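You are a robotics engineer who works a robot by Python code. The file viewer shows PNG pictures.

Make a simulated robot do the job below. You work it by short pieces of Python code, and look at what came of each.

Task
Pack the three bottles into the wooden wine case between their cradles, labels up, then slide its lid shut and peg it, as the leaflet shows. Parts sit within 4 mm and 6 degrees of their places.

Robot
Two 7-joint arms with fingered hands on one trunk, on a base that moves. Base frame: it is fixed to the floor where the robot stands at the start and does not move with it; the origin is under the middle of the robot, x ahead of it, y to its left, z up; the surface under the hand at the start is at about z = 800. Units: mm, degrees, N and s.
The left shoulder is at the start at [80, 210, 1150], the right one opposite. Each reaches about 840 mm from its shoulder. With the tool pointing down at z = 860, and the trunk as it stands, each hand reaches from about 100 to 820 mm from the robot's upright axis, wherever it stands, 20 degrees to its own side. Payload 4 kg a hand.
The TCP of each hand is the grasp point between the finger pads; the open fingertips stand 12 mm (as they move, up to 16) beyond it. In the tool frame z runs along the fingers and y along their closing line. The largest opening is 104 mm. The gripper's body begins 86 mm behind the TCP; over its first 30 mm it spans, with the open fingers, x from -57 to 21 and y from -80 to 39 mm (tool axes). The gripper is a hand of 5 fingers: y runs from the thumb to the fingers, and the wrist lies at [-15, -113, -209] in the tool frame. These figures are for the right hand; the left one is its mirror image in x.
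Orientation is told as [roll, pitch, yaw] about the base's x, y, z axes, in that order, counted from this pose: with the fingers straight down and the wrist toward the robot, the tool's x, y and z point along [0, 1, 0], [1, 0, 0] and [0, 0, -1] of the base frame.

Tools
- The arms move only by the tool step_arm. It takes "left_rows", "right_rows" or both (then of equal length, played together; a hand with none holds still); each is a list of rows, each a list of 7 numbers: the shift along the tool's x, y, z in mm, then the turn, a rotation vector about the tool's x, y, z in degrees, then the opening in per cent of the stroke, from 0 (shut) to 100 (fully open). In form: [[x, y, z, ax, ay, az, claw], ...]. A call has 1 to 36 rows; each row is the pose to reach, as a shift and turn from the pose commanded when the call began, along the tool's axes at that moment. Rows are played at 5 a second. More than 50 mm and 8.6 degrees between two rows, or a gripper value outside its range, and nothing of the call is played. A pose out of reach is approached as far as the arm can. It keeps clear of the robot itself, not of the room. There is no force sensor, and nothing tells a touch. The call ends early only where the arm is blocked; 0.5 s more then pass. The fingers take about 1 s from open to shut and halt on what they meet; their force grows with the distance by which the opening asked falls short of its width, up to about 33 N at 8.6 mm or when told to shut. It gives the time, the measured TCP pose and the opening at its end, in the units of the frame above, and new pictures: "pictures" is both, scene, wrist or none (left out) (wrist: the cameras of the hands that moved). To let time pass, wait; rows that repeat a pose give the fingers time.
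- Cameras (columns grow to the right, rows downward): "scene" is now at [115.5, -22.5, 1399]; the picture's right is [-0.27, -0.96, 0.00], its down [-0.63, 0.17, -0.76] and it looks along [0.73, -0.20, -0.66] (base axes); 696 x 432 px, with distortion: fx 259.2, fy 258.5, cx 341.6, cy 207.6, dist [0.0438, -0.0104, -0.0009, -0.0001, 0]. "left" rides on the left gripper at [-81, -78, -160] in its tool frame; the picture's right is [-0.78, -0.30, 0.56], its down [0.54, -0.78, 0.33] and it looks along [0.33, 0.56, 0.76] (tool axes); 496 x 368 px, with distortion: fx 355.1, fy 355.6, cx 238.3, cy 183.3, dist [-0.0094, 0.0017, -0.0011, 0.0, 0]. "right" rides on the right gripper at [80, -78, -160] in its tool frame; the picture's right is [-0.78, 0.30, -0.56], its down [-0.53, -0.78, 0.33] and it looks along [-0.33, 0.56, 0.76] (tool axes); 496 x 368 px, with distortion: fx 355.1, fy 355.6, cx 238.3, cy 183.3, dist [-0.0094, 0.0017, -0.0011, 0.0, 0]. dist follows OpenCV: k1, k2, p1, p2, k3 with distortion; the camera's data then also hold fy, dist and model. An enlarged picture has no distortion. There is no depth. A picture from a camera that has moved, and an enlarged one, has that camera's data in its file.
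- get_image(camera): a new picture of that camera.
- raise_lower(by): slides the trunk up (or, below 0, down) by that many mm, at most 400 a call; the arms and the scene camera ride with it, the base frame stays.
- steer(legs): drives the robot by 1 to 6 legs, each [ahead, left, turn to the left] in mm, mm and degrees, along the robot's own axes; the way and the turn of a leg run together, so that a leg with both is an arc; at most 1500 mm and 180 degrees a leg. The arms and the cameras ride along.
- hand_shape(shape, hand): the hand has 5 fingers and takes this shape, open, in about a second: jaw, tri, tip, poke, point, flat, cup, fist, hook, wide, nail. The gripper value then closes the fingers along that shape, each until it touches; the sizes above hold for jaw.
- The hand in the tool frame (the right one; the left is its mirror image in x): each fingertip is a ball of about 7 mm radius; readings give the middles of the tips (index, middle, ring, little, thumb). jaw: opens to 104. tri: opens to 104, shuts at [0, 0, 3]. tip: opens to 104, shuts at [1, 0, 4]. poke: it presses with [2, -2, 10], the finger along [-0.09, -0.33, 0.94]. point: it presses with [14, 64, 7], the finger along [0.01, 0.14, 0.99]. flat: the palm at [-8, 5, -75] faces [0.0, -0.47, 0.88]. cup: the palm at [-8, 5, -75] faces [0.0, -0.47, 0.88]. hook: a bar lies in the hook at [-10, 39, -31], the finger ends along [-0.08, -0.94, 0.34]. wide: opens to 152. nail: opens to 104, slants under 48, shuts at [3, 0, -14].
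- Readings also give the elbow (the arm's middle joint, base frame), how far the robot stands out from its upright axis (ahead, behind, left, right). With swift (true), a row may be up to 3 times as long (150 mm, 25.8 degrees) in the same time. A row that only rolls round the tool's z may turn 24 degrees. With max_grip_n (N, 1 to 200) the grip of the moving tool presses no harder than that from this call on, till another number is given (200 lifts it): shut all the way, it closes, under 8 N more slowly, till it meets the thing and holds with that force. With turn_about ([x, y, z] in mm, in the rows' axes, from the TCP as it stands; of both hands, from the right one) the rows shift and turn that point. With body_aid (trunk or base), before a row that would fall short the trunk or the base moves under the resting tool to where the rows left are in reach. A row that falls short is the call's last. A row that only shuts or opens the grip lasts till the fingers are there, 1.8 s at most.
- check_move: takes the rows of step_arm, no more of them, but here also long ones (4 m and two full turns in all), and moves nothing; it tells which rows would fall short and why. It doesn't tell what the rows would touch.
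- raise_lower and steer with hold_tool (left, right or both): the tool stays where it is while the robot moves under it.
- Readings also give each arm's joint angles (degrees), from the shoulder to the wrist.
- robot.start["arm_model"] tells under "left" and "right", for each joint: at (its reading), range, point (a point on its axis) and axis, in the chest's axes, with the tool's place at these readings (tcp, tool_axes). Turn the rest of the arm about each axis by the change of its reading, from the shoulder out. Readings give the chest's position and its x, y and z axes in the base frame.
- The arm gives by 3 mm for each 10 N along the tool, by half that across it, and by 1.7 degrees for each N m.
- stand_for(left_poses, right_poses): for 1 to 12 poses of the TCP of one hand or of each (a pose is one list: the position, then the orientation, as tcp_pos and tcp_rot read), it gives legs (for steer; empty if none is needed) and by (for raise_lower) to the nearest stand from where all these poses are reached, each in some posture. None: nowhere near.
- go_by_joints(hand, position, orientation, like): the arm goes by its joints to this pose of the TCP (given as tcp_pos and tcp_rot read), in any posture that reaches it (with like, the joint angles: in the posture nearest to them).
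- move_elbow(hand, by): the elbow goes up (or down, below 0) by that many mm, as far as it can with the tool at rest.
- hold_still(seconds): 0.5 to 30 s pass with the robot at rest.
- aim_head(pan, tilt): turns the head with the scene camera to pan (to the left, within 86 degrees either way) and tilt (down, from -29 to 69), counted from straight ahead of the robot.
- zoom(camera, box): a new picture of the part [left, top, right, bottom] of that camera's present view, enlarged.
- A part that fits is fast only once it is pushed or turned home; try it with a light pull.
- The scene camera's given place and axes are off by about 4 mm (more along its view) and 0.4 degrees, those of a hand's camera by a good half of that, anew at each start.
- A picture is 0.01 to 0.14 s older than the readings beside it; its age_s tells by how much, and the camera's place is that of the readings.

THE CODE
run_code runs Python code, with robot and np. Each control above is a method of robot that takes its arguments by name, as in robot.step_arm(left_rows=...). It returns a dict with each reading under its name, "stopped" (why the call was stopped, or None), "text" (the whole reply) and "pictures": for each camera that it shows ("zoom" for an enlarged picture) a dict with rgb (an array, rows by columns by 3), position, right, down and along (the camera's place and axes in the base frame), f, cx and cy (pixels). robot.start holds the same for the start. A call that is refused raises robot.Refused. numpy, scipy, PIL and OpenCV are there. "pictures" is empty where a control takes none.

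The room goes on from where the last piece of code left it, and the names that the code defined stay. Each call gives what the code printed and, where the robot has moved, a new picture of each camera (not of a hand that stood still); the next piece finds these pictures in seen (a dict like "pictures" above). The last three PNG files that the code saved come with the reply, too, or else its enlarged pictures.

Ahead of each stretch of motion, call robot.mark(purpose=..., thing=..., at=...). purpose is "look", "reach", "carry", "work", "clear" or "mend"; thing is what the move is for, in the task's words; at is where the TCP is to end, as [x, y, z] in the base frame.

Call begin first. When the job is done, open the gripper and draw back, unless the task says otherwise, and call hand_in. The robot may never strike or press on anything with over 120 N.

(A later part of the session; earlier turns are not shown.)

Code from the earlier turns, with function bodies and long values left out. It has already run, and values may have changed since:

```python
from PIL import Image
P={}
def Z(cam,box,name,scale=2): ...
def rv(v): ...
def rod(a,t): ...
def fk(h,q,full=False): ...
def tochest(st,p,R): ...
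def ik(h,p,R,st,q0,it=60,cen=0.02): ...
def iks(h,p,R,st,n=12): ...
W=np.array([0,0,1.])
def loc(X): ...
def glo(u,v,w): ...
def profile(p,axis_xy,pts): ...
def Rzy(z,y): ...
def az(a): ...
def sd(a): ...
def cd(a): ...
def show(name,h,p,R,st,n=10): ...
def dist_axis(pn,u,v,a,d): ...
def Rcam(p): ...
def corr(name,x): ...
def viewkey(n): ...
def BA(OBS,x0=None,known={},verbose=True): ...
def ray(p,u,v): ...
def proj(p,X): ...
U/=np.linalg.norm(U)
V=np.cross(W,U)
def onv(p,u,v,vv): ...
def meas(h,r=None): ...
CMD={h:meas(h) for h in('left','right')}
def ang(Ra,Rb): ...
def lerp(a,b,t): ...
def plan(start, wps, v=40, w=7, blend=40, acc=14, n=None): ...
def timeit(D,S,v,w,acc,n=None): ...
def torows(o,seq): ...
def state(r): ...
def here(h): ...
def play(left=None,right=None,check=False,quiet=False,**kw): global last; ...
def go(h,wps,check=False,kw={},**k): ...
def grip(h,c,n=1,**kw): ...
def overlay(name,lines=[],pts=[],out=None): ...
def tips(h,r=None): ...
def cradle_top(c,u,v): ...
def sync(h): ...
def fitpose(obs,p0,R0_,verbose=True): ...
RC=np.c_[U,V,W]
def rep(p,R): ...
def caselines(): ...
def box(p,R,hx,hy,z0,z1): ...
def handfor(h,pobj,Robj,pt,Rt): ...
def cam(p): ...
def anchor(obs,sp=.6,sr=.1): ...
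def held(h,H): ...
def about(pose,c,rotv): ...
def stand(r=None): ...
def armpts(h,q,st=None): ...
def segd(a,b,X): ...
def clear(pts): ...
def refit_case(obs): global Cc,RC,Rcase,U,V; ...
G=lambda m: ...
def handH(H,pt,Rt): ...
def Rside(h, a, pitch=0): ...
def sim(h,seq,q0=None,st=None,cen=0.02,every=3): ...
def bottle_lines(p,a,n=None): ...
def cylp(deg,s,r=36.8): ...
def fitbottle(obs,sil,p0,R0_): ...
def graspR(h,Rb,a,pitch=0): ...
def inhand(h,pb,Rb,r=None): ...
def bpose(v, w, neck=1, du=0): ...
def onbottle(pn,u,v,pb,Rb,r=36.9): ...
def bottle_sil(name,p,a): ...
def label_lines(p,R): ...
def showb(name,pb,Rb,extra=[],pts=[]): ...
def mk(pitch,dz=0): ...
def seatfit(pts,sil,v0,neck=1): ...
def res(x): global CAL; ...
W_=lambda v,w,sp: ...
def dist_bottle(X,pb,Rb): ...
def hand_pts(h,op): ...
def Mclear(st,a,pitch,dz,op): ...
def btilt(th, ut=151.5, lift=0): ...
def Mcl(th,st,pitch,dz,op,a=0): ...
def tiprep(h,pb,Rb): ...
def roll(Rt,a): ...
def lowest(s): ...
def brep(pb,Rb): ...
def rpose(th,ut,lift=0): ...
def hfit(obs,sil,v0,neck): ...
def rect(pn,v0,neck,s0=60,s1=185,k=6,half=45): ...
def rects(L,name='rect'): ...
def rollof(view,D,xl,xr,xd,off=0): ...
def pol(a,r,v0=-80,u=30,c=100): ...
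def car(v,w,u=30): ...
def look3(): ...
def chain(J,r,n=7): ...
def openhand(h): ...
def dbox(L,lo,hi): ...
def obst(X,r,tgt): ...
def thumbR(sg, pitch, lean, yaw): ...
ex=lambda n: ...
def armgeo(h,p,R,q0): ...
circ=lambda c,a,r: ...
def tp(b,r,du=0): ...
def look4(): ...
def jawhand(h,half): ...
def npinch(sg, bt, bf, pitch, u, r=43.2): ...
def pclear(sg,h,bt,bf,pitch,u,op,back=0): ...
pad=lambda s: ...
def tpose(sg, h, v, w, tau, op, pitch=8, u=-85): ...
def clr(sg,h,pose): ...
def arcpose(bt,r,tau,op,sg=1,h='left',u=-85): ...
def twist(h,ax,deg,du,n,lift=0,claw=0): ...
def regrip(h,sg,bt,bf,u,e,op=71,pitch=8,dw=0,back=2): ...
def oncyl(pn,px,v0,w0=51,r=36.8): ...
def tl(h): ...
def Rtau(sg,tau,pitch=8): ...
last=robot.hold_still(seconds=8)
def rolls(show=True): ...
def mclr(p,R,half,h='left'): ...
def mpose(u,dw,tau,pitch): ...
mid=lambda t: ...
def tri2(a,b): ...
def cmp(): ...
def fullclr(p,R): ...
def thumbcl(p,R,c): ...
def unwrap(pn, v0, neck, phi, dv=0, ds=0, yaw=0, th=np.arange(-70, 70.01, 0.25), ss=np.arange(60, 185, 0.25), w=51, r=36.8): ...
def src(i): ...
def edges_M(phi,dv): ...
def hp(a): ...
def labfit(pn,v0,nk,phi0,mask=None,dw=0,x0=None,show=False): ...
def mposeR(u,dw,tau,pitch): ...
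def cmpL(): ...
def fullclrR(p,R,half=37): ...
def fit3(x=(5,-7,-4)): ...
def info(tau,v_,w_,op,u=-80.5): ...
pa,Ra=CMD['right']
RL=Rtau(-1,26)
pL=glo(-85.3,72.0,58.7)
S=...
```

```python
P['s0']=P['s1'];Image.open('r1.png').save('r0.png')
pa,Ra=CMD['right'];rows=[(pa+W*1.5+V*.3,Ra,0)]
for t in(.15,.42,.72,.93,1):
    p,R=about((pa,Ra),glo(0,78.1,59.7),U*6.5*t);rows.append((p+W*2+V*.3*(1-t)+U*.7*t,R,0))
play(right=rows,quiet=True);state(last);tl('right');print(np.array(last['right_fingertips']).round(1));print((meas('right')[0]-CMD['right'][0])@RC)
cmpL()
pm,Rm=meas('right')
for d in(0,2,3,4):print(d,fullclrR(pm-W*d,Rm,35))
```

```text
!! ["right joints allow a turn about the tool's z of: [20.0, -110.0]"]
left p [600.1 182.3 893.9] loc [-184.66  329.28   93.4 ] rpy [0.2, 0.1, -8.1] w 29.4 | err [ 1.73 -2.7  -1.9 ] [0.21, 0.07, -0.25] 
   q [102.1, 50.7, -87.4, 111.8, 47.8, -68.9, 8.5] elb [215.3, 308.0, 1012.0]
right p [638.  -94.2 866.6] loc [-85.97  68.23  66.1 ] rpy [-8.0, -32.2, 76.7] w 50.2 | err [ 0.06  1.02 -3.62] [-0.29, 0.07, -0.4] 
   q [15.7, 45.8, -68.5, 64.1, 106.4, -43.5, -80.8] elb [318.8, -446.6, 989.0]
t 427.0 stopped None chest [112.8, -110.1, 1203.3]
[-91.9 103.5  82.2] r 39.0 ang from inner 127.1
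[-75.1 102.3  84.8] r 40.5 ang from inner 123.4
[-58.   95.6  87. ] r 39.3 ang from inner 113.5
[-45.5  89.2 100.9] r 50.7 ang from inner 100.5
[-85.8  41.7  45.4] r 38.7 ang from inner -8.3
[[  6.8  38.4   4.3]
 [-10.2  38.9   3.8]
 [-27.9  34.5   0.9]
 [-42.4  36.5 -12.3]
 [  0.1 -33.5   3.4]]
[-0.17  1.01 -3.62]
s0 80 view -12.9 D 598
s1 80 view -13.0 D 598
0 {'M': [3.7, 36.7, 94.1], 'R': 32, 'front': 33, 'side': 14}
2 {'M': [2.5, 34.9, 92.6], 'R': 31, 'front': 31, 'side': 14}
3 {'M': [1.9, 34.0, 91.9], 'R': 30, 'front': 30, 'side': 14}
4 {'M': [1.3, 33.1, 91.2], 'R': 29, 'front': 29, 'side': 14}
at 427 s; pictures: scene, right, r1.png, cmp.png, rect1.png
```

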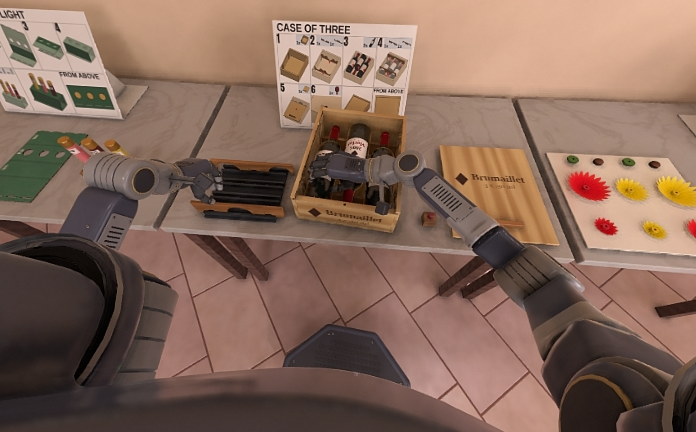

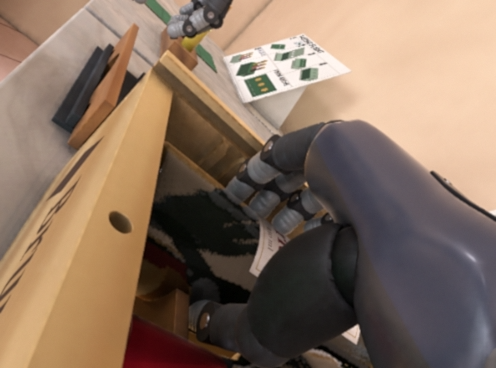

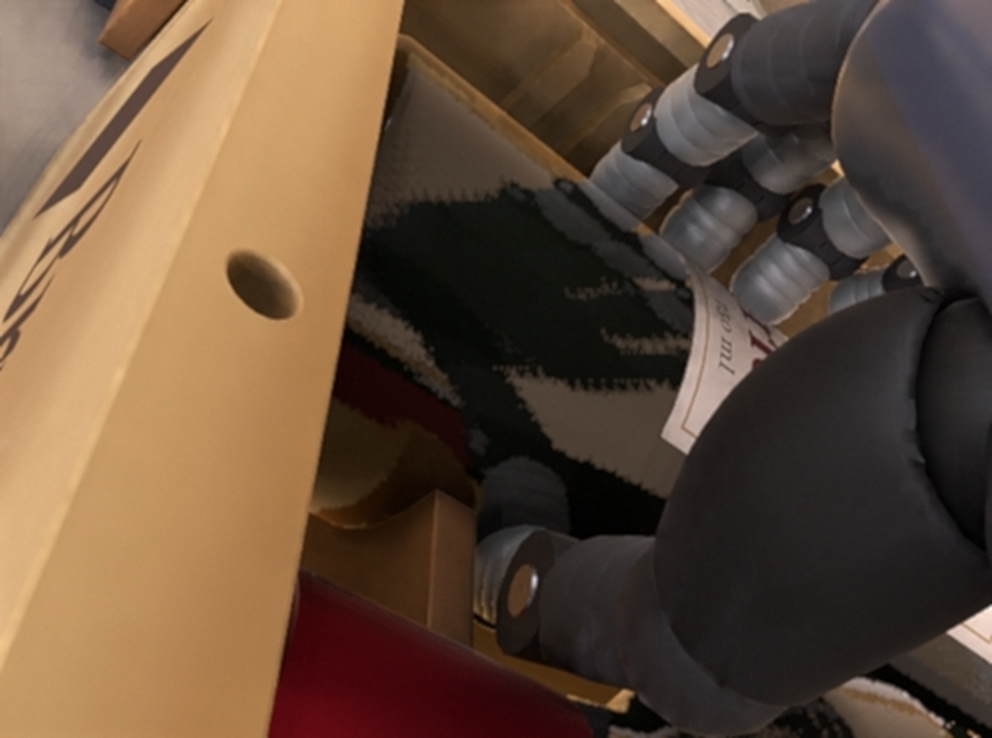

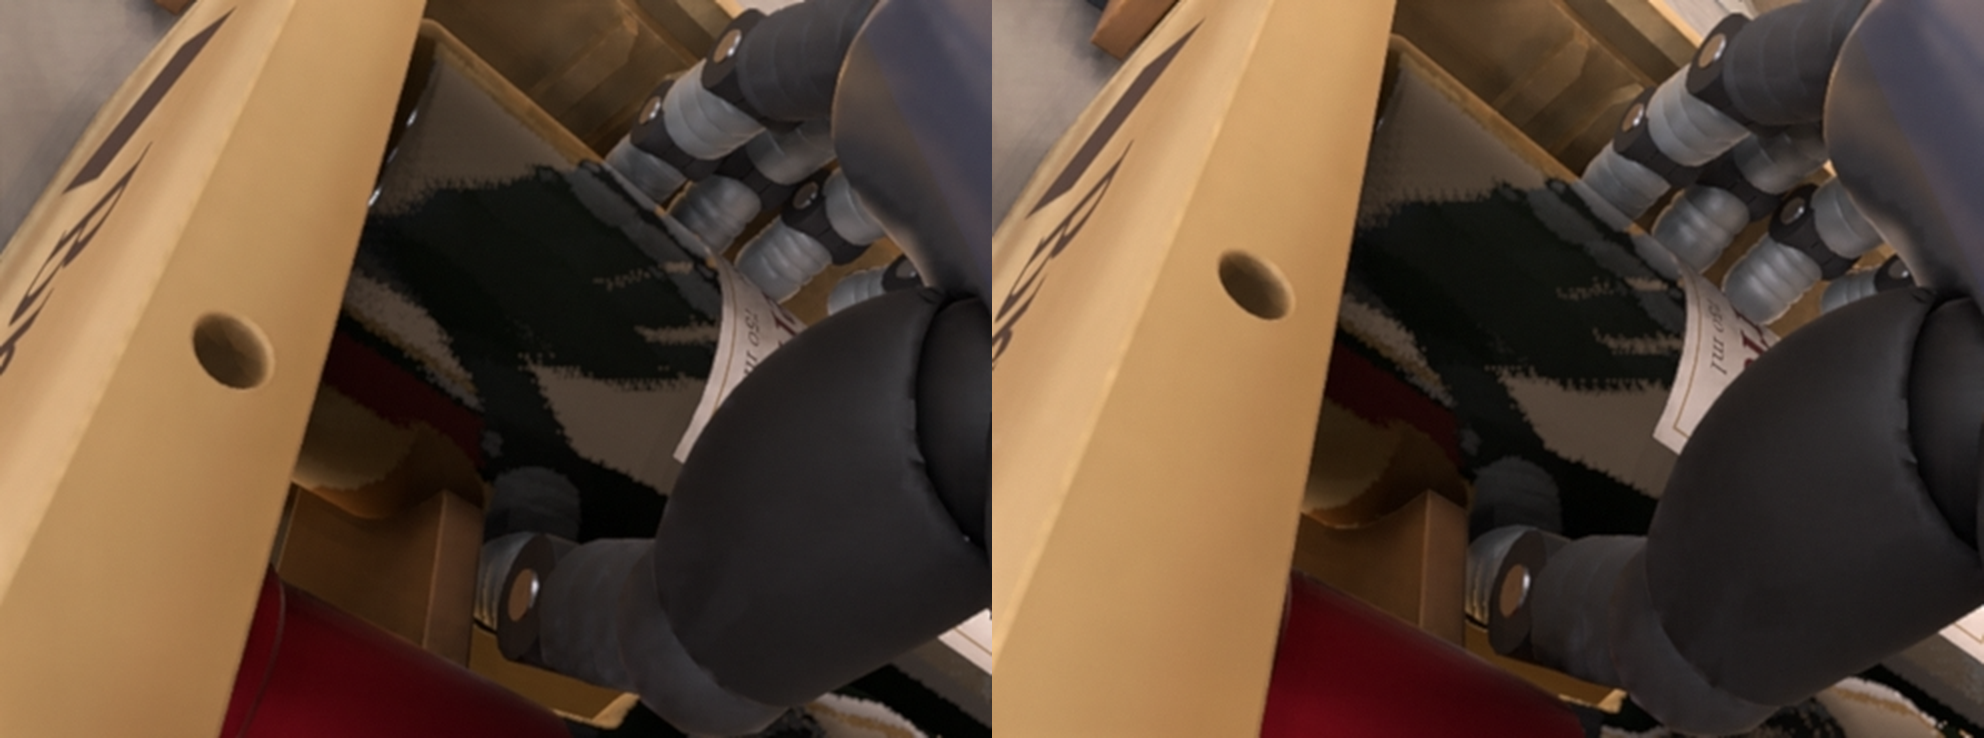

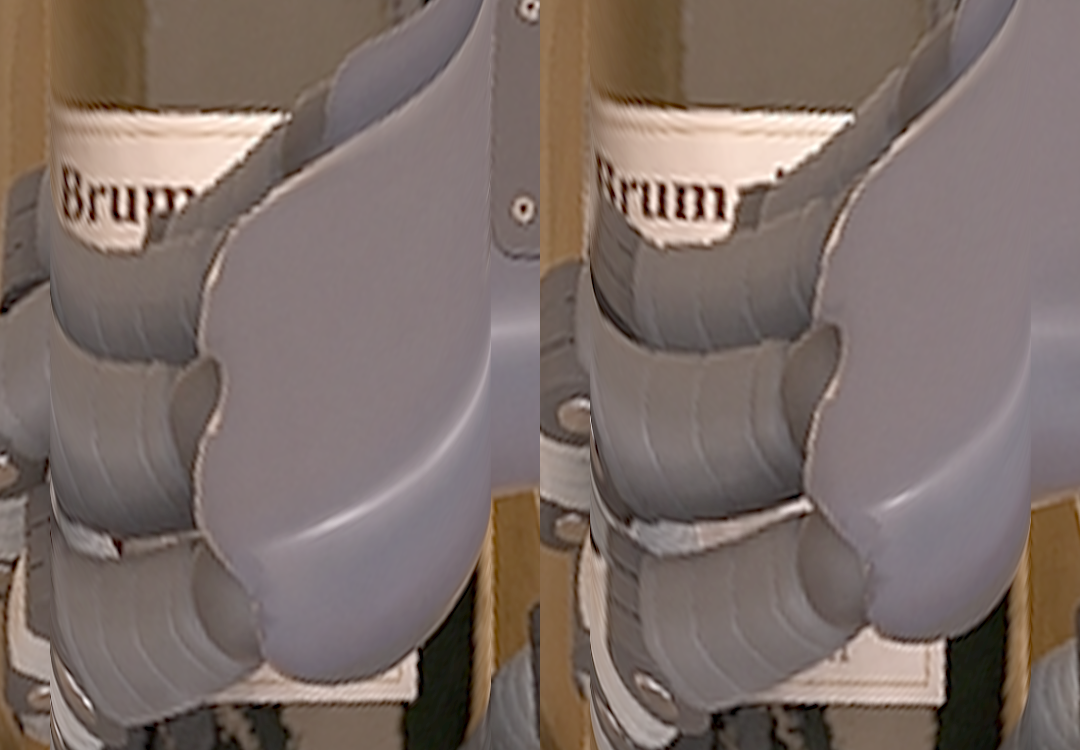

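```python
RL=Rtau(-1,24.5);pL=glo(-85.0,71.8,58.9)
pa,Ra=CMD['right'];pa=pa-W*3.2
a=(pa+V*.8,Ra,66);a2=(glo(-85,70.5,65),Rtau(-1,30),71);b=(pL,RL,71)
play(right=[(pa,Ra,0),a,a2,lerp(a2,b,.45),lerp(a2,b,.9),b]+[(pL,RL,0)]*4,quiet=True);state(last);tl('right');print(np.array(last['right_fingertips']).round(1));print((meas('right')[0]-CMD['right'][0])@RC)
Z('scene',[290,130,410,230],'s0');Z('right',[76,130,316,368],'r0')
ev=((meas('right')[0]-CMD['right'][0])@RC)[1];dv=float(np.clip(1.4-ev,1,4));print('shift',dv)
play(right=[(pL-V*a*dv+W*b,RL,0) for a,b in((.5,1),(.85,3.5),(1,6.5),(1,9.5),(1,12))],quiet=True);state(last);tl('right');print(np.array(last['right_fingertips']).round(1));print((meas('right')[0]-CMD['right'][0])@RC)
cmpL()
```

```text
!! ["right joints allow a turn about the tool's z of: [20.0, -100.0]"]
left p [599.3 182.6 895. ] loc [-185.5  329.4   94.5] rpy [0.2, 0.0, -8.1] w 29.4 | err [ 0.93 -2.4  -0.8 ] [0.2, -0.03, -0.25] 
   q [102.1, 50.6, -87.6, 111.6, 47.6, -68.7, 8.5] elb [216.2, 308.5, 1014.7]
right p [640.4 -91.6 862.4] loc [-84.21  71.3   61.9 ] rpy [-8.2, -24.7, 77.2] w 54.2 | err [ 0.66 -0.66  3.  ] [0.15, -0.22, 0.02] 
   q [13.6, 52.0, -74.4, 64.1, 101.4, -41.3, -70.8] elb [343.3, -453.4, 1017.6]
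t 430.8 stopped None chest [112.3, -111.2, 1204.2]
[-90.3 110.2  74.5] r 38.3 ang from inner 142.1
[-72.5 110.6  77.2] r 40.3 ang from inner 139.5
[-57.3 104.8  81.6] r 39.3 ang from inner 129.1
[-44.   96.9  93.7] r 45.9 ang from inner 111.6
[-84.3  40.3  44.5] r 40.2 ang from inner -9.3
[[  6.6  40.6   3.9]
 [-11.3  42.1   4.2]
 [-27.2  38.6   0. ]
 [-42.4  36.5 -12.3]
 [  0.6 -35.4   2.8]]
[ 0.79 -0.5   3.  ]
shift 1.900326911725008
!! ["right joints allow a turn about the tool's z of: [20.0, -110.0]"]
left p [601.3 182.1 895.2] loc [-183.44  329.36   94.7 ] rpy [0.2, 0.1, -8.1] w 29.4 | err [ 2.93 -2.9  -0.6 ] [0.21, 0.07, -0.25] 
   q [102.3, 50.6, -87.6, 111.9, 47.7, -68.8, 8.5] elb [219.5, 308.7, 1014.9]
right p [639.6 -92.5 868.3] loc [-84.79  70.24  67.8 ] rpy [-7.9, -24.3, 77.2] w 52.0 | err [ 0.28  0.29 -3.1 ] [-0.17, 0.13, 0.15] 
   q [14.3, 52.6, -74.8, 65.6, 100.1, -41.6, -68.5] elb [339.0, -459.2, 1020.5]
t 432.3 stopped None chest [114.2, -109.6, 1204.6]
[-90.3 107.8  79.4] r 39.7 ang from inner 134.4
[-73.2 107.1  81.5] r 40.8 ang from inner 131.7
[-57.5 102.   86.2] r 41.5 ang from inner 122.1
[-45.4  95.1  98.4] r 49.8 ang from inner 107.7
[-85.   39.6  50.8] r 40.4 ang from inner -0.3
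[[  6.1  39.    4.1]
 [-11.2  39.2   4.3]
 [-27.6  36.5   0.1]
 [-41.5  35.2 -12.1]
 [  0.7 -34.9   2.8]]
[ 0.21  0.34 -3.1 ]
s0 80 view -13.1 D 600
s1 80 view -12.9 D 599
at 432 s; pictures: scene, right, r1.png, cmp.png, rect1.png
```

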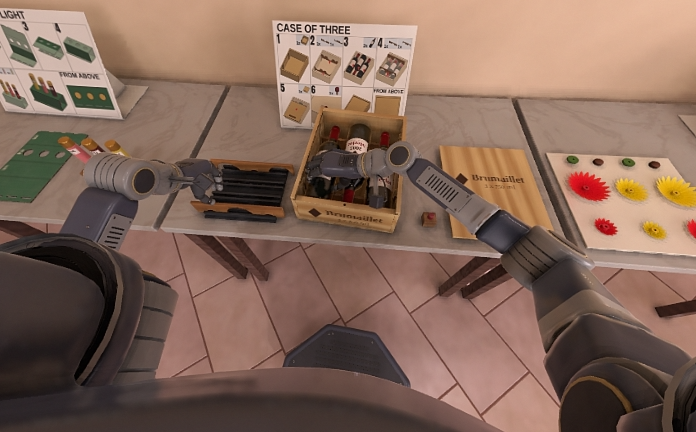

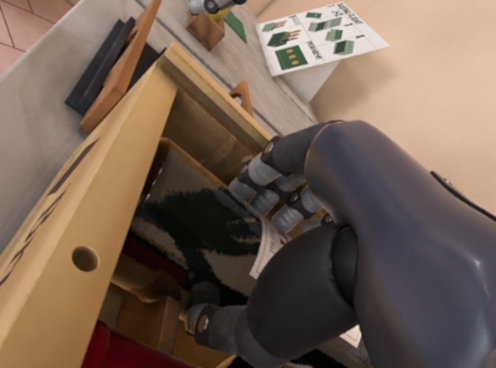

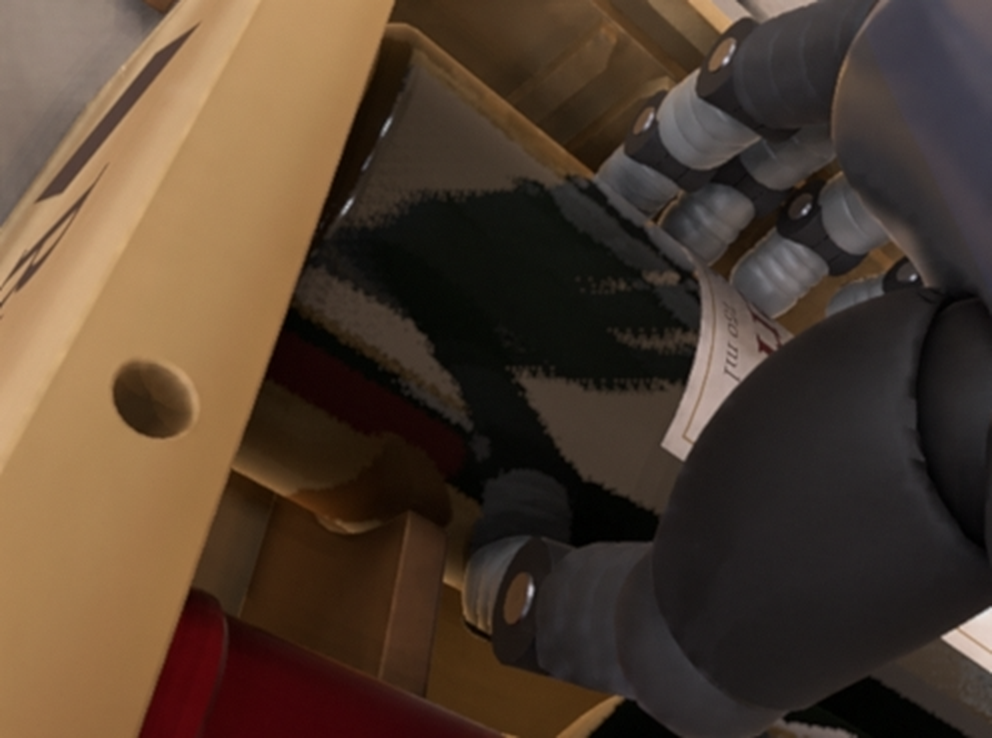

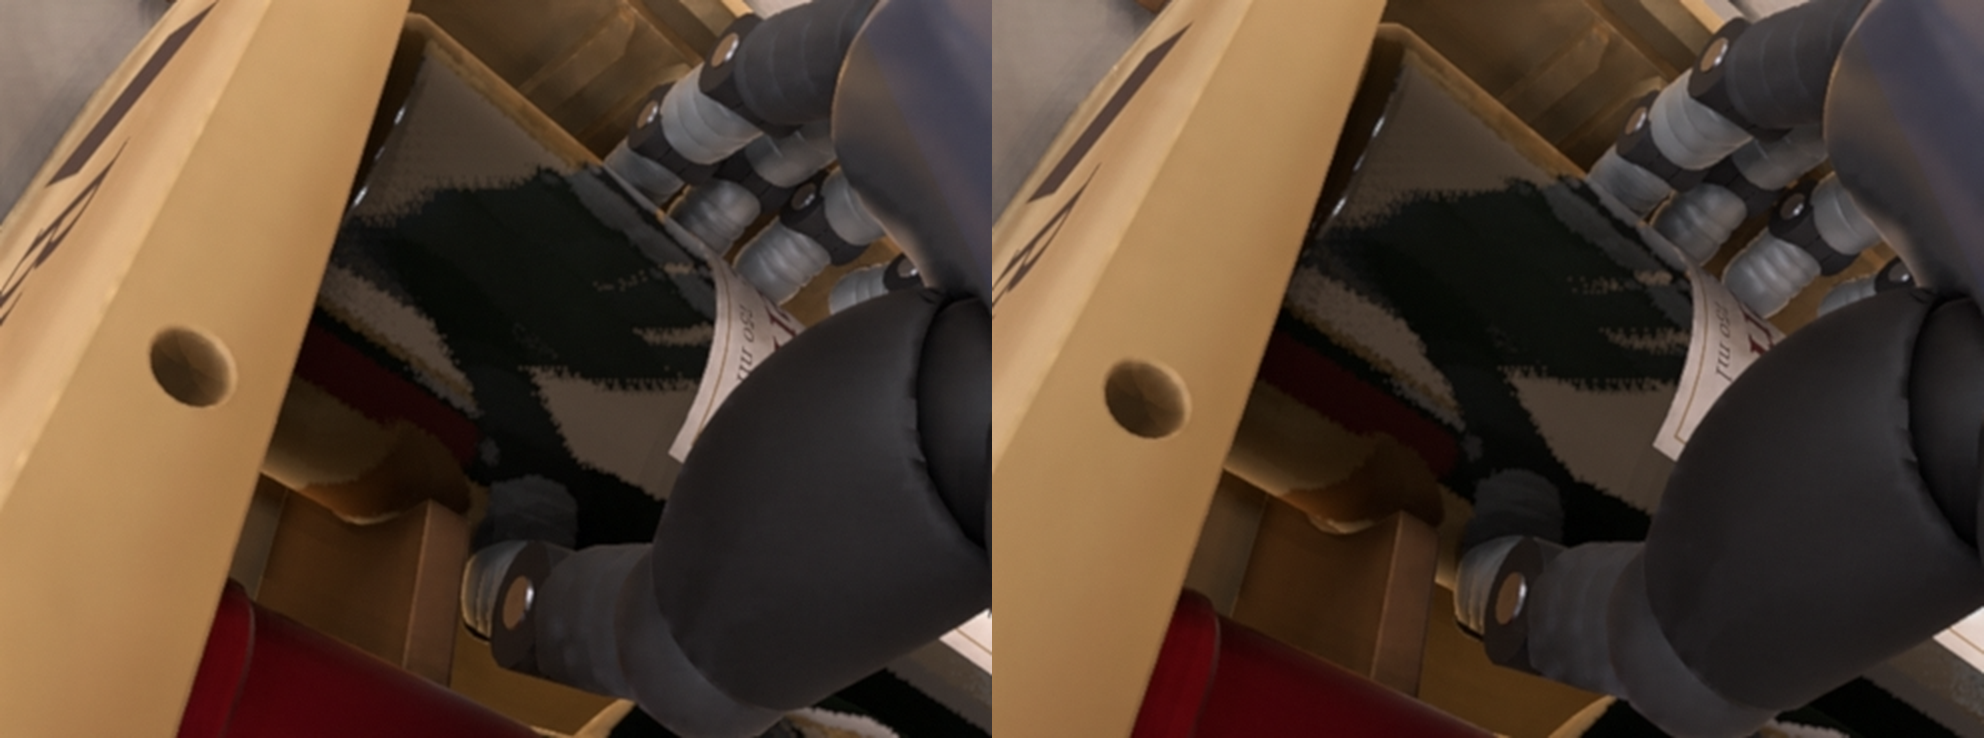

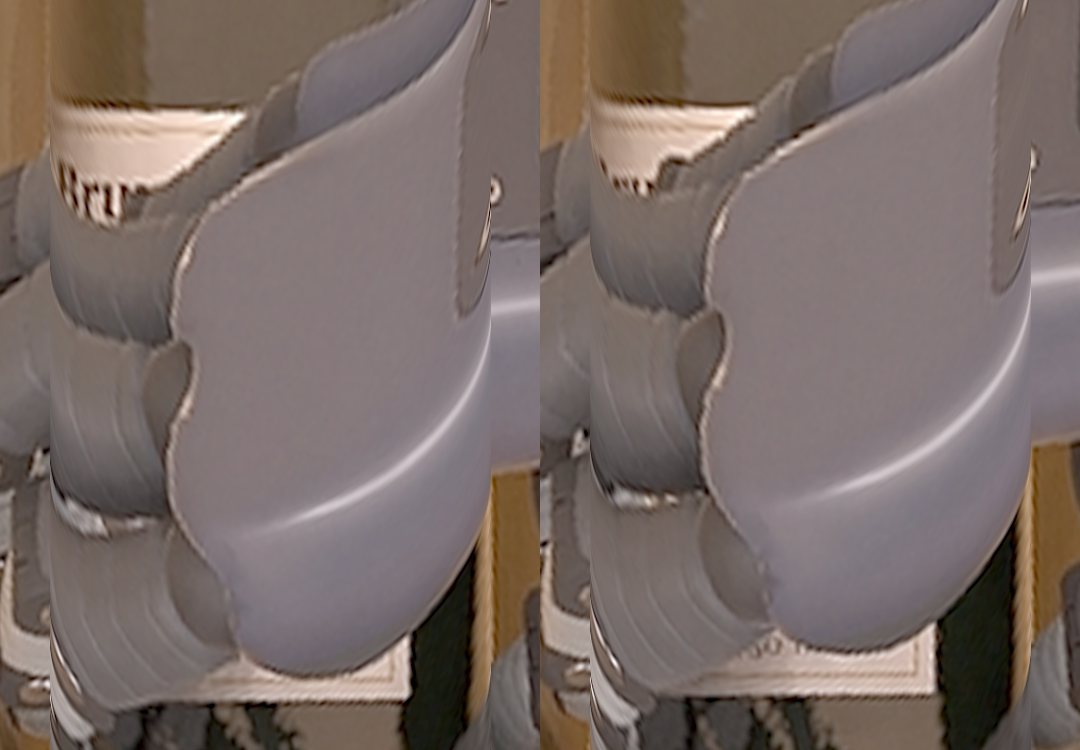

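```python
P['s0']=P['s1'];Image.open('r1.png').save('r0.png')
pa,Ra=CMD['right'];rows=[(pa+W*2,Ra,0)]
for t in(.2,.55,.87,1):
    p,R=about((pa,Ra),glo(0,79.7,57.8),U*5.5*t);rows.append((p+W*2.6-V*.3*t,R,0))
play(right=rows,quiet=True);state(last);tl('right');print(np.array(last['right_fingertips']).round(1));print((meas('right')[0]-CMD['right'][0])@RC)
cmpL()
```

```text
!! ["right joints allow a turn about the tool's z of: [20.0, -110.0]"]
left p [601.3 182.1 894.9] loc [-183.44  329.36   94.4 ] rpy [0.2, 0.1, -8.1] w 29.4 | err [ 2.93 -2.9  -0.9 ] [0.21, 0.07, -0.25] 
   q [102.3, 50.6, -87.6, 111.8, 47.6, -68.7, 8.5] elb [219.5, 308.7, 1014.9]
right p [639.7 -93.3 869.1] loc [-84.51  69.49  68.6 ] rpy [-8.0, -29.9, 77.0] w 51.6 | err [ 0.72  0.96 -3.9 ] [-0.1, 0.02, -0.1] 
   q [15.3, 48.3, -70.6, 64.6, 104.6, -42.8, -76.9] elb [327.9, -452.1, 1001.1]
t 433.6 stopped None chest [114.1, -109.7, 1204.7]
[-89.9 105.8  83.8] r 41.7 ang from inner 128.1
[-72.8 104.8  85.8] r 42.7 ang from inner 125.5
[-57.2  97.1  89.6] r 42.3 ang from inner 113.9
[-45.1  91.1 101.5] r 51.7 ang from inner 102.4
[-84.9  40.7  48.7] r 39.4 ang from inner -3.3
[[  6.1  39.    4.1]
 [-11.2  39.2   4.3]
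 [-27.6  34.5  -0.6]
 [-41.5  35.2 -12.1]
 [  0.7 -34.9   2.8]]
[ 0.49  1.1  -3.9 ]
s0 80 view -12.9 D 599
s1 80 view -12.9 D 599
at 434 s; pictures: scene, right, r1.png, cmp.png, rect1.png
```

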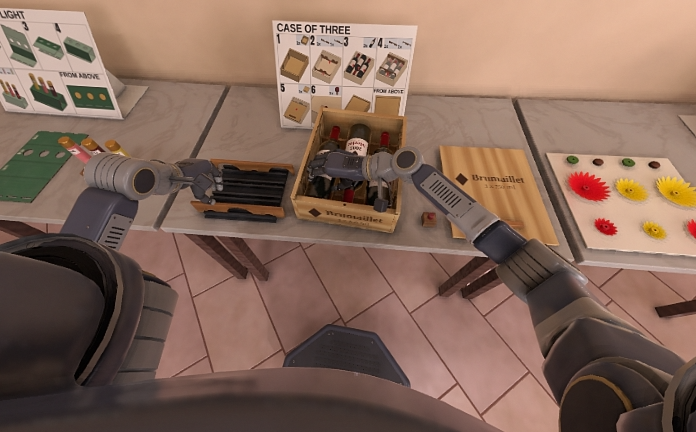

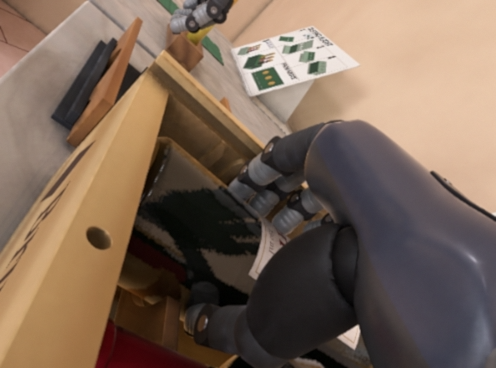

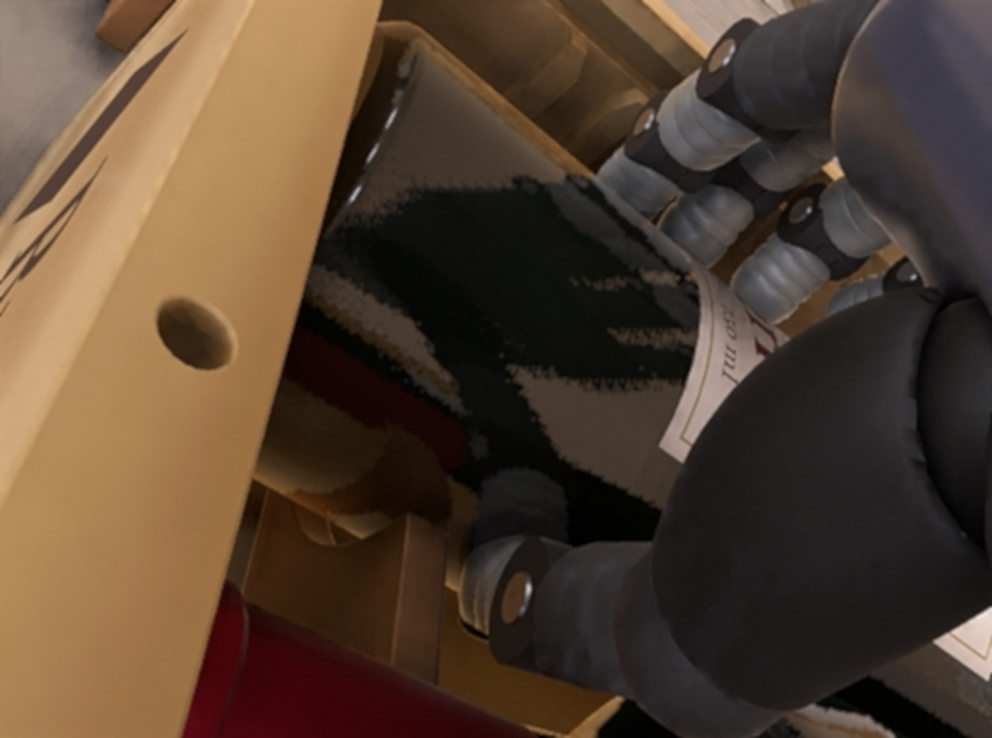

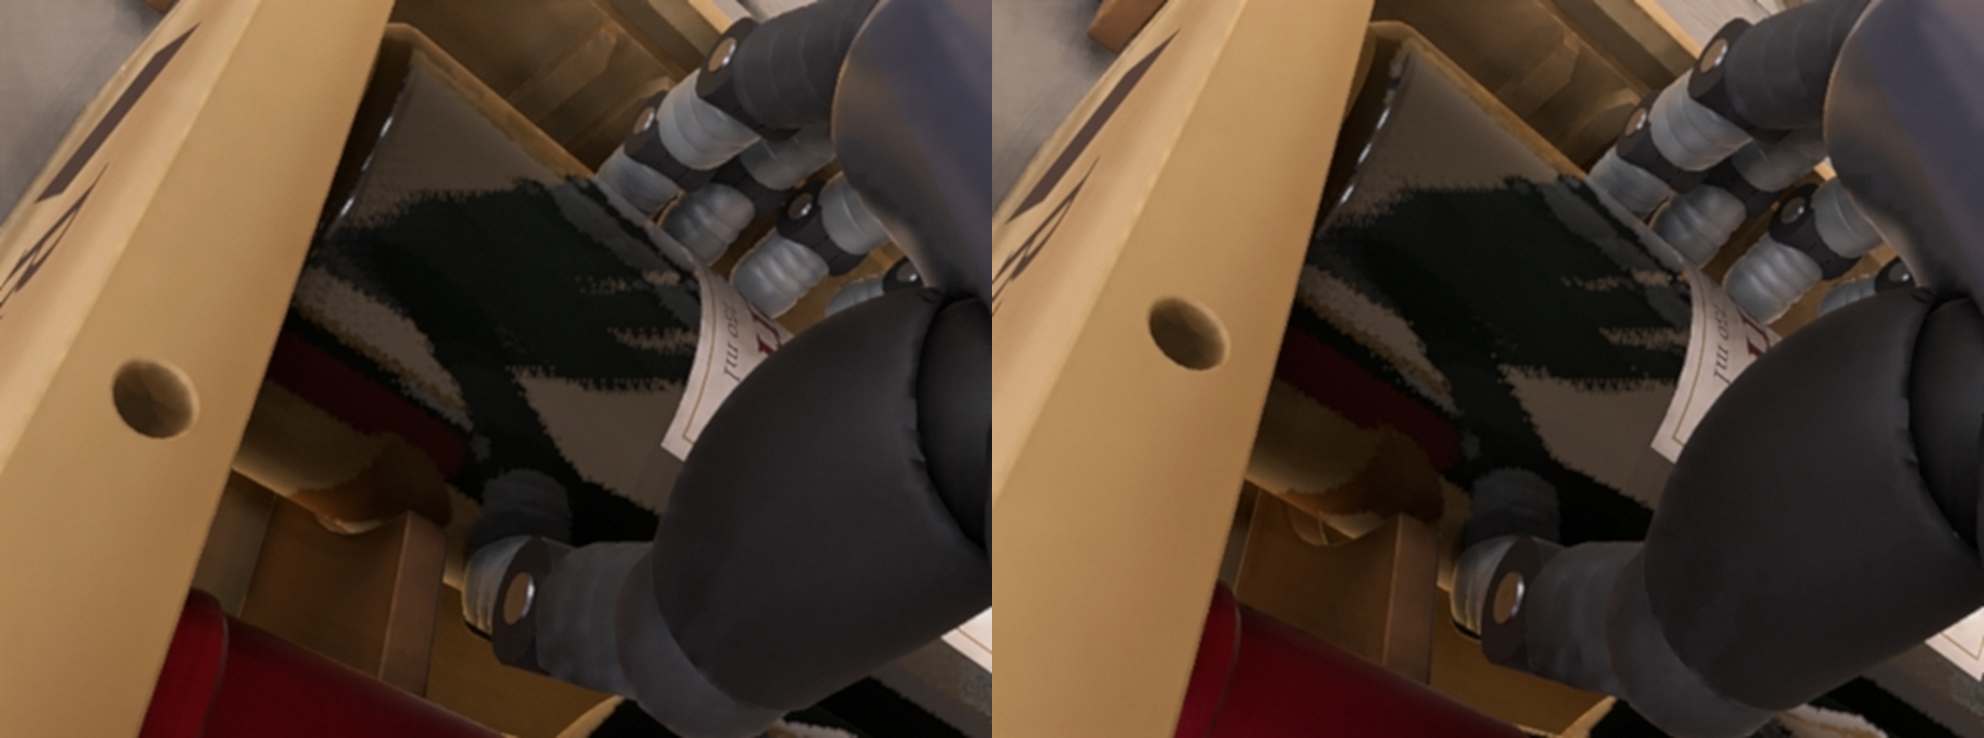

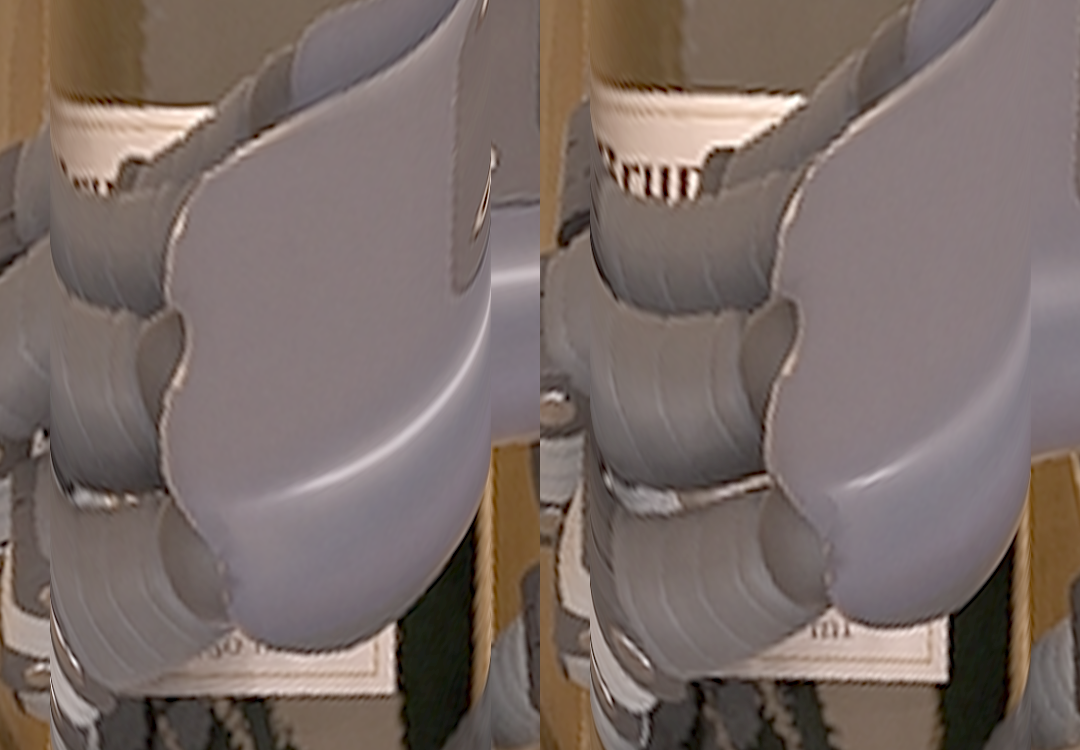

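```python
for w_ in(67.3,65,63.5,62.3):print(w_,fullclrR(glo(-84.5,67.8,w_),Rtau(-1,36.2),36))
P['s0']=P['s1'];Image.open('r1.png').save('r0.png')
rows=twist('right',glo(0,79.2,60),6.2,0,4,lift=0.3);rows=[(p-V*.8*(i+1)/4,R,c) for i,(p,R,c) in enumerate(rows)]
play(right=rows,quiet=True);state(last);tl('right');print(np.array(last['right_fingertips']).round(1));print((meas('right')[0]-CMD['right'][0])@RC)
cmpL()
pm,Rm=meas('right')
for d in(0,2,3,4,5):print(d,fullclrR(pm-W*d,Rm,36))
```

```text
67.3 {'M': [1.3, 32.7, 90.8], 'R': 24, 'front': 24, 'side': 8}
65 {'M': [-0.3, 30.6, 89.2], 'R': 21, 'front': 21, 'side': 6}
63.5 {'M': [-1.3, 29.2, 88.2], 'R': 20, 'front': 20, 'side': 4}
62.3 {'M': [-2.0, 28.1, 87.3], 'R': 19, 'front': 19, 'side': 3}
!! ["right joints allow a turn about the tool's z of: [30.0, -110.0]"]
left p [601.2 182.1 895. ] loc [-183.54  329.33   94.5 ] rpy [0.2, 0.1, -8.1] w 29.4 | err [ 2.83 -2.9  -0.8 ] [0.21, 0.07, -0.25] 
   q [102.3, 50.5, -87.6, 111.8, 47.6, -68.7, 8.5] elb [219.5, 308.7, 1014.9]
right p [639.9 -96.2 868.4] loc [-83.67  66.7   67.9 ] rpy [-8.1, -36.0, 77.2] w 51.2 | err [ 1.39  0.09 -3.66] [-0.21, -0.03, 0.05] 
   q [15.3, 43.5, -65.3, 62.2, 110.4, -45.4, -87.2] elb [309.4, -445.9, 982.9]
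t 434.7 stopped None chest [113.8, -109.6, 1204.7]
[-89.2 101.1  86.8] r 41.6 ang from inner 120.5
[-72.  100.   88.8] r 42.7 ang from inner 117.9
[-56.5  92.   91.8] r 42.5 ang from inner 106.4
[-44.3  84.8 103. ] r 52.2 ang from inner 95.2
[-83.9  40.2  45.1] r 40.3 ang from inner -8.5
[[  6.1  39.    4.1]
 [-11.2  39.2   4.3]
 [-27.6  34.5  -0.6]
 [-41.5  35.2 -12.1]
 [  0.7 -34.9   2.8]]
[ 1.33  0.4  -3.66]
s0 80 view -12.9 D 599
s1 80 view -12.9 D 599
0 {'M': [0.9, 33.2, 91.8], 'R': 25, 'front': 24, 'side': 9}
2 {'M': [-0.4, 31.4, 90.4], 'R': 23, 'front': 22, 'side': 7}
3 {'M': [-1.1, 30.5, 89.7], 'R': 22, 'front': 21, 'side': 6}
4 {'M': [-1.8, 29.6, 89.0], 'R': 21, 'front': 20, 'side': 5}
5 {'M': [-2.5, 28.6, 88.3], 'R': 20, 'front': 19, 'side': 4}
at 435 s; pictures: scene, right, r1.png, cmp.png, rect1.png
```

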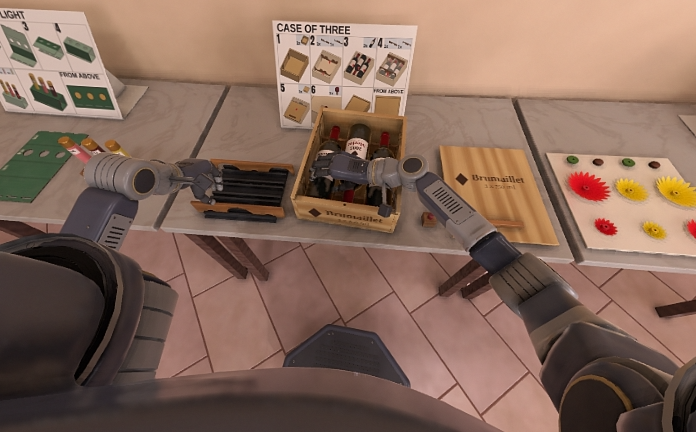

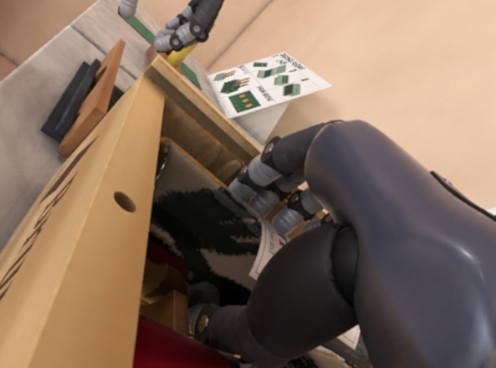

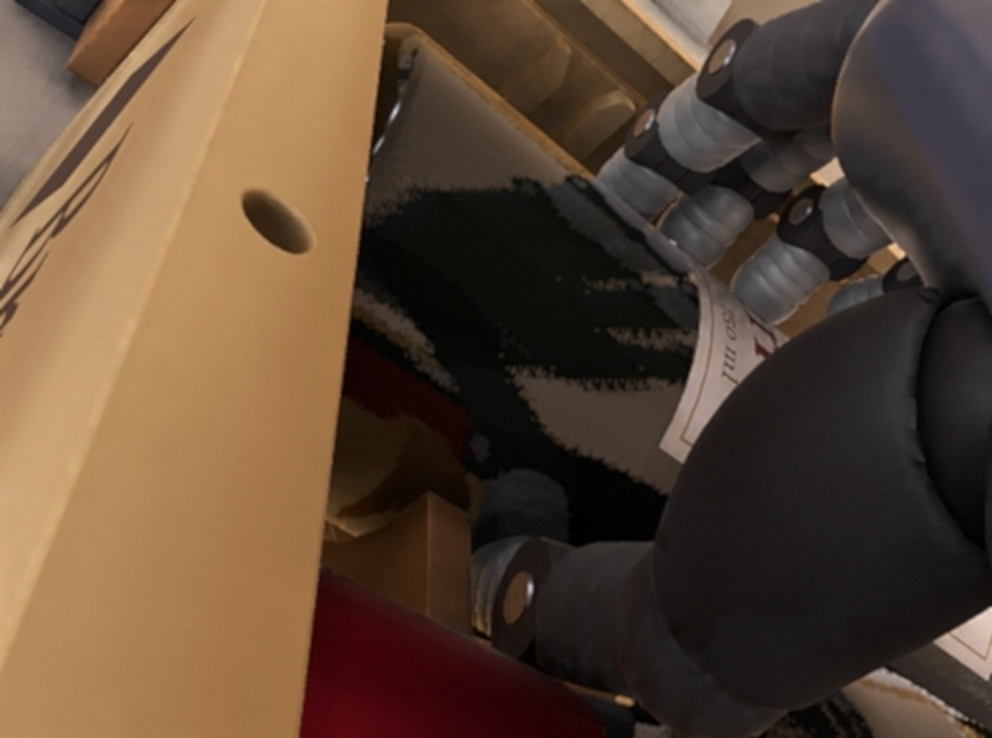

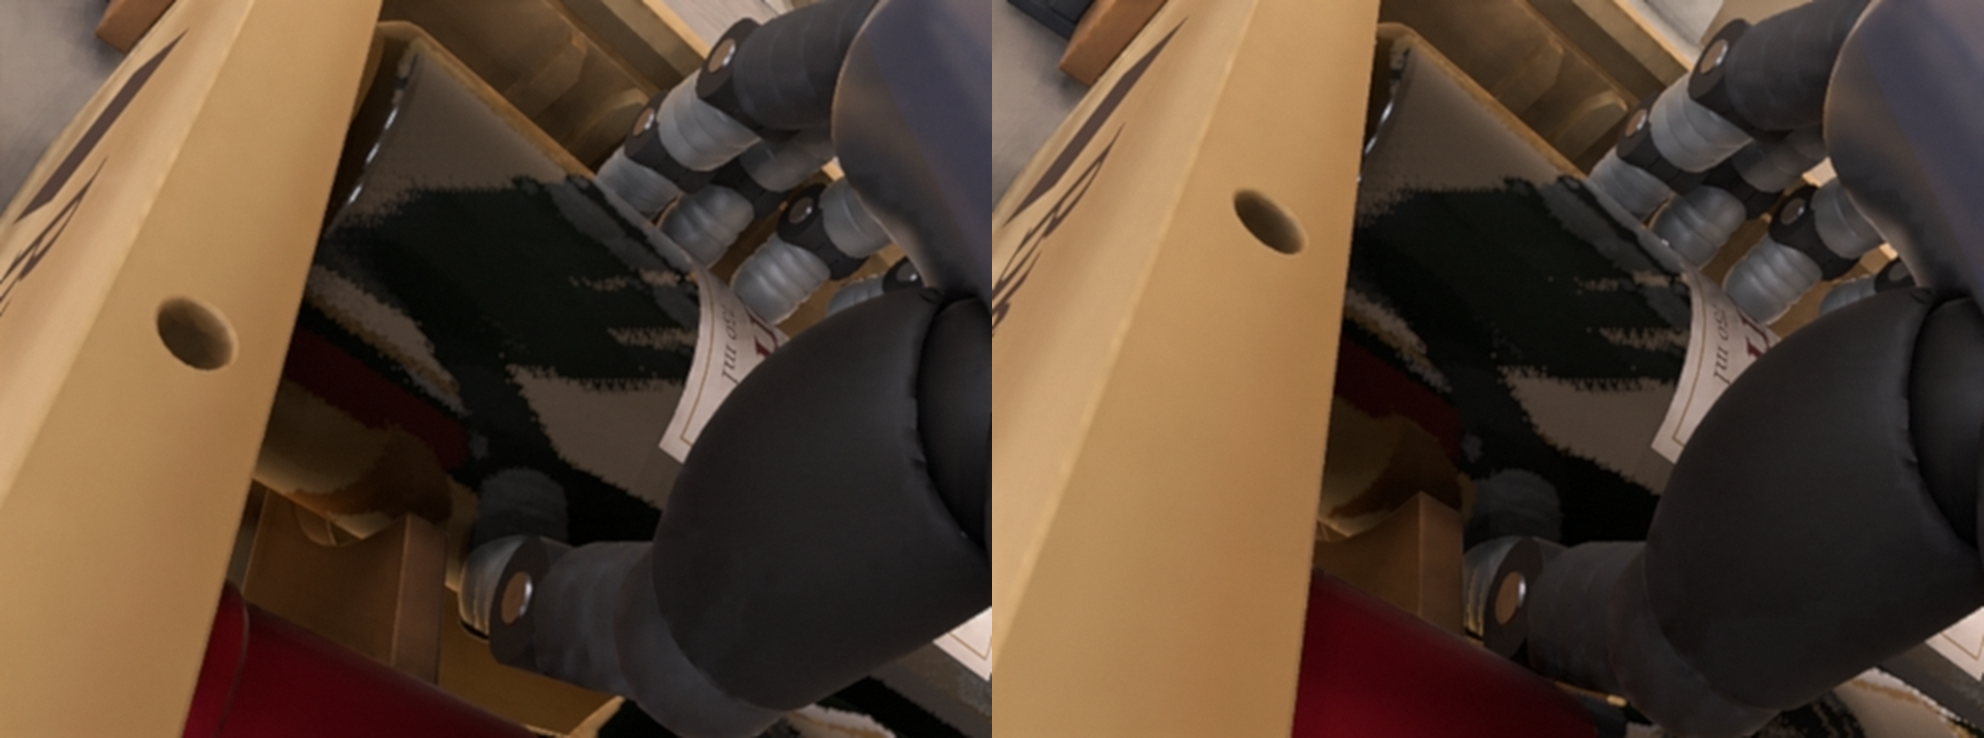

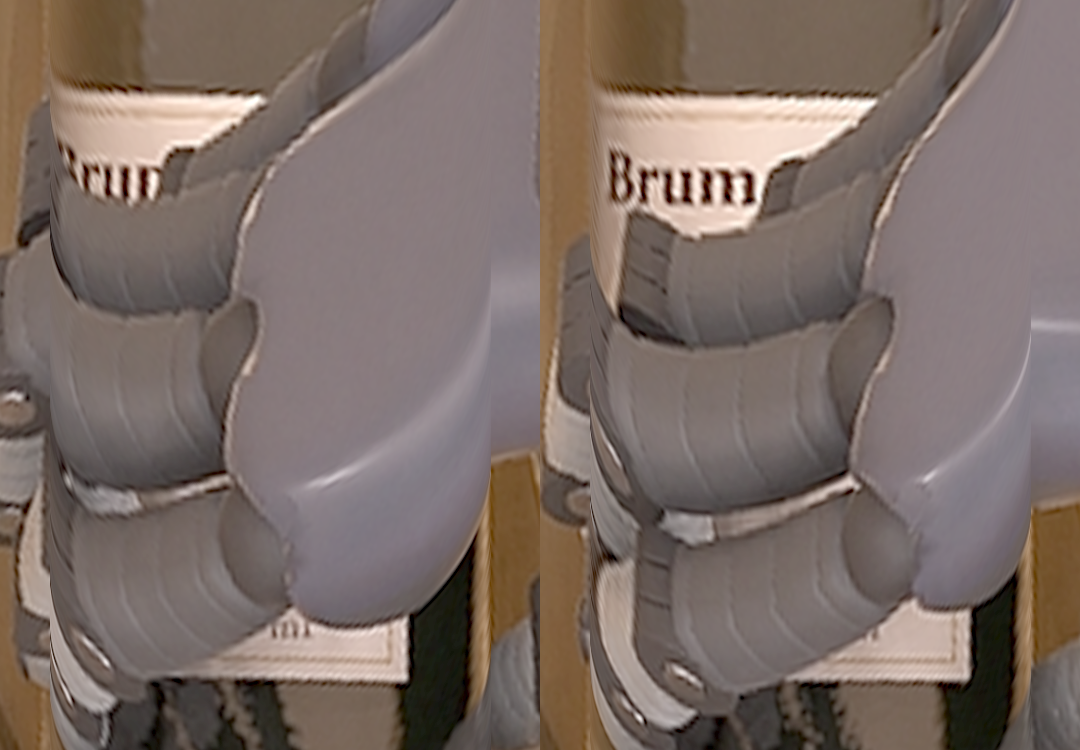

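```python
P['s0']=P['s1'];Image.open('r1.png').save('r0.png')
pa,Ra=CMD['right']
play(right=[(pa+V*1.2-W*2-U*.4,Ra,0),(pa+V*1.8-W*4.8-U*.9,Ra,0),(pa+V*1.8-W*6.8-U*1.2,Ra,0)],quiet=True);state(last);tl('right');print(np.array(last['right_fingertips']).round(1));print((meas('right')[0]-CMD['right'][0])@RC)
cmpL()
REL=[(36,68.8,64.8,64),(34.7,70.5,67,70),(33,72.1,70,75.5),(30,70.8,73,74.5),(27.5,68,79,73),(26,63.5,89,72)]
for x in REL: print(x,info(*x,-84.5).round(1))
```

```text
!! ["right joints allow a turn about the tool's z of: [30.0, -110.0]"]
left p [599.1 181.3 895.1] loc [-185.41  328.08   94.6 ] rpy [0.2, 0.0, -8.1] w 29.4 | err [ 0.73 -3.7  -0.7 ] [0.2, -0.03, -0.25] 
   q [102.2, 50.6, -87.5, 111.8, 47.6, -68.7, 8.5] elb [219.5, 308.7, 1014.9]
right p [639.4 -96.  863.8] loc [-84.2   66.79  63.3 ] rpy [-8.3, -35.7, 77.1] w 50.7 | err [ 1.66 -1.73 -1.46] [-0.54, -0.13, -0.17] 
   q [15.4, 43.8, -66.6, 62.0, 111.2, -44.3, -87.5] elb [310.1, -444.2, 982.7]
t 435.6 stopped None chest [113.2, -110.5, 1204.4]
[-88.3 100.9  82.1] r 37.5 ang from inner 123.9
[-72.5 100.2  84. ] r 38.7 ang from inner 121.4
[-57.   92.1  87.1] r 38.1 ang from inner 108.6
[-44.9  84.9  98.4] r 47.7 ang from inner 95.9
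[-83.5  40.2  41. ] r 41.0 ang from inner -14.1
[[  4.7  38.7   4. ]
 [-11.2  39.2   4.3]
 [-27.6  34.5  -0.6]
 [-41.5  35.2 -12.1]
 [ -0.3 -34.6   2.7]]
[ 2.   -1.31 -1.46]
s0 80 view -12.9 D 599
s1 80 view -13.0 D 599
(36, 68.8, 64.8, 64) [-2.1 11.6  0.  -2.3 15.9 55.6]
(34.7, 70.5, 67, 70) [-0.2  6.9  1.1  3.1 14.  53. ]
(33, 72.1, 70, 75.5) [ 1.9  2.4  2.2  8.6 10.6 51.2]
(30, 70.8, 73, 74.5) [ 3.2  3.   3.8  8.6  3.8 52.2]
(27.5, 68, 79, 73) [ 4.7  5.7  7.1 10.1 -5.5 56.9]
(26, 63.5, 89, 72) [  5.8  10.2  13.8  15.5 -16.3  65.1]
at 436 s; pictures: scene, right, r1.png, cmp.png, rect1.png
```

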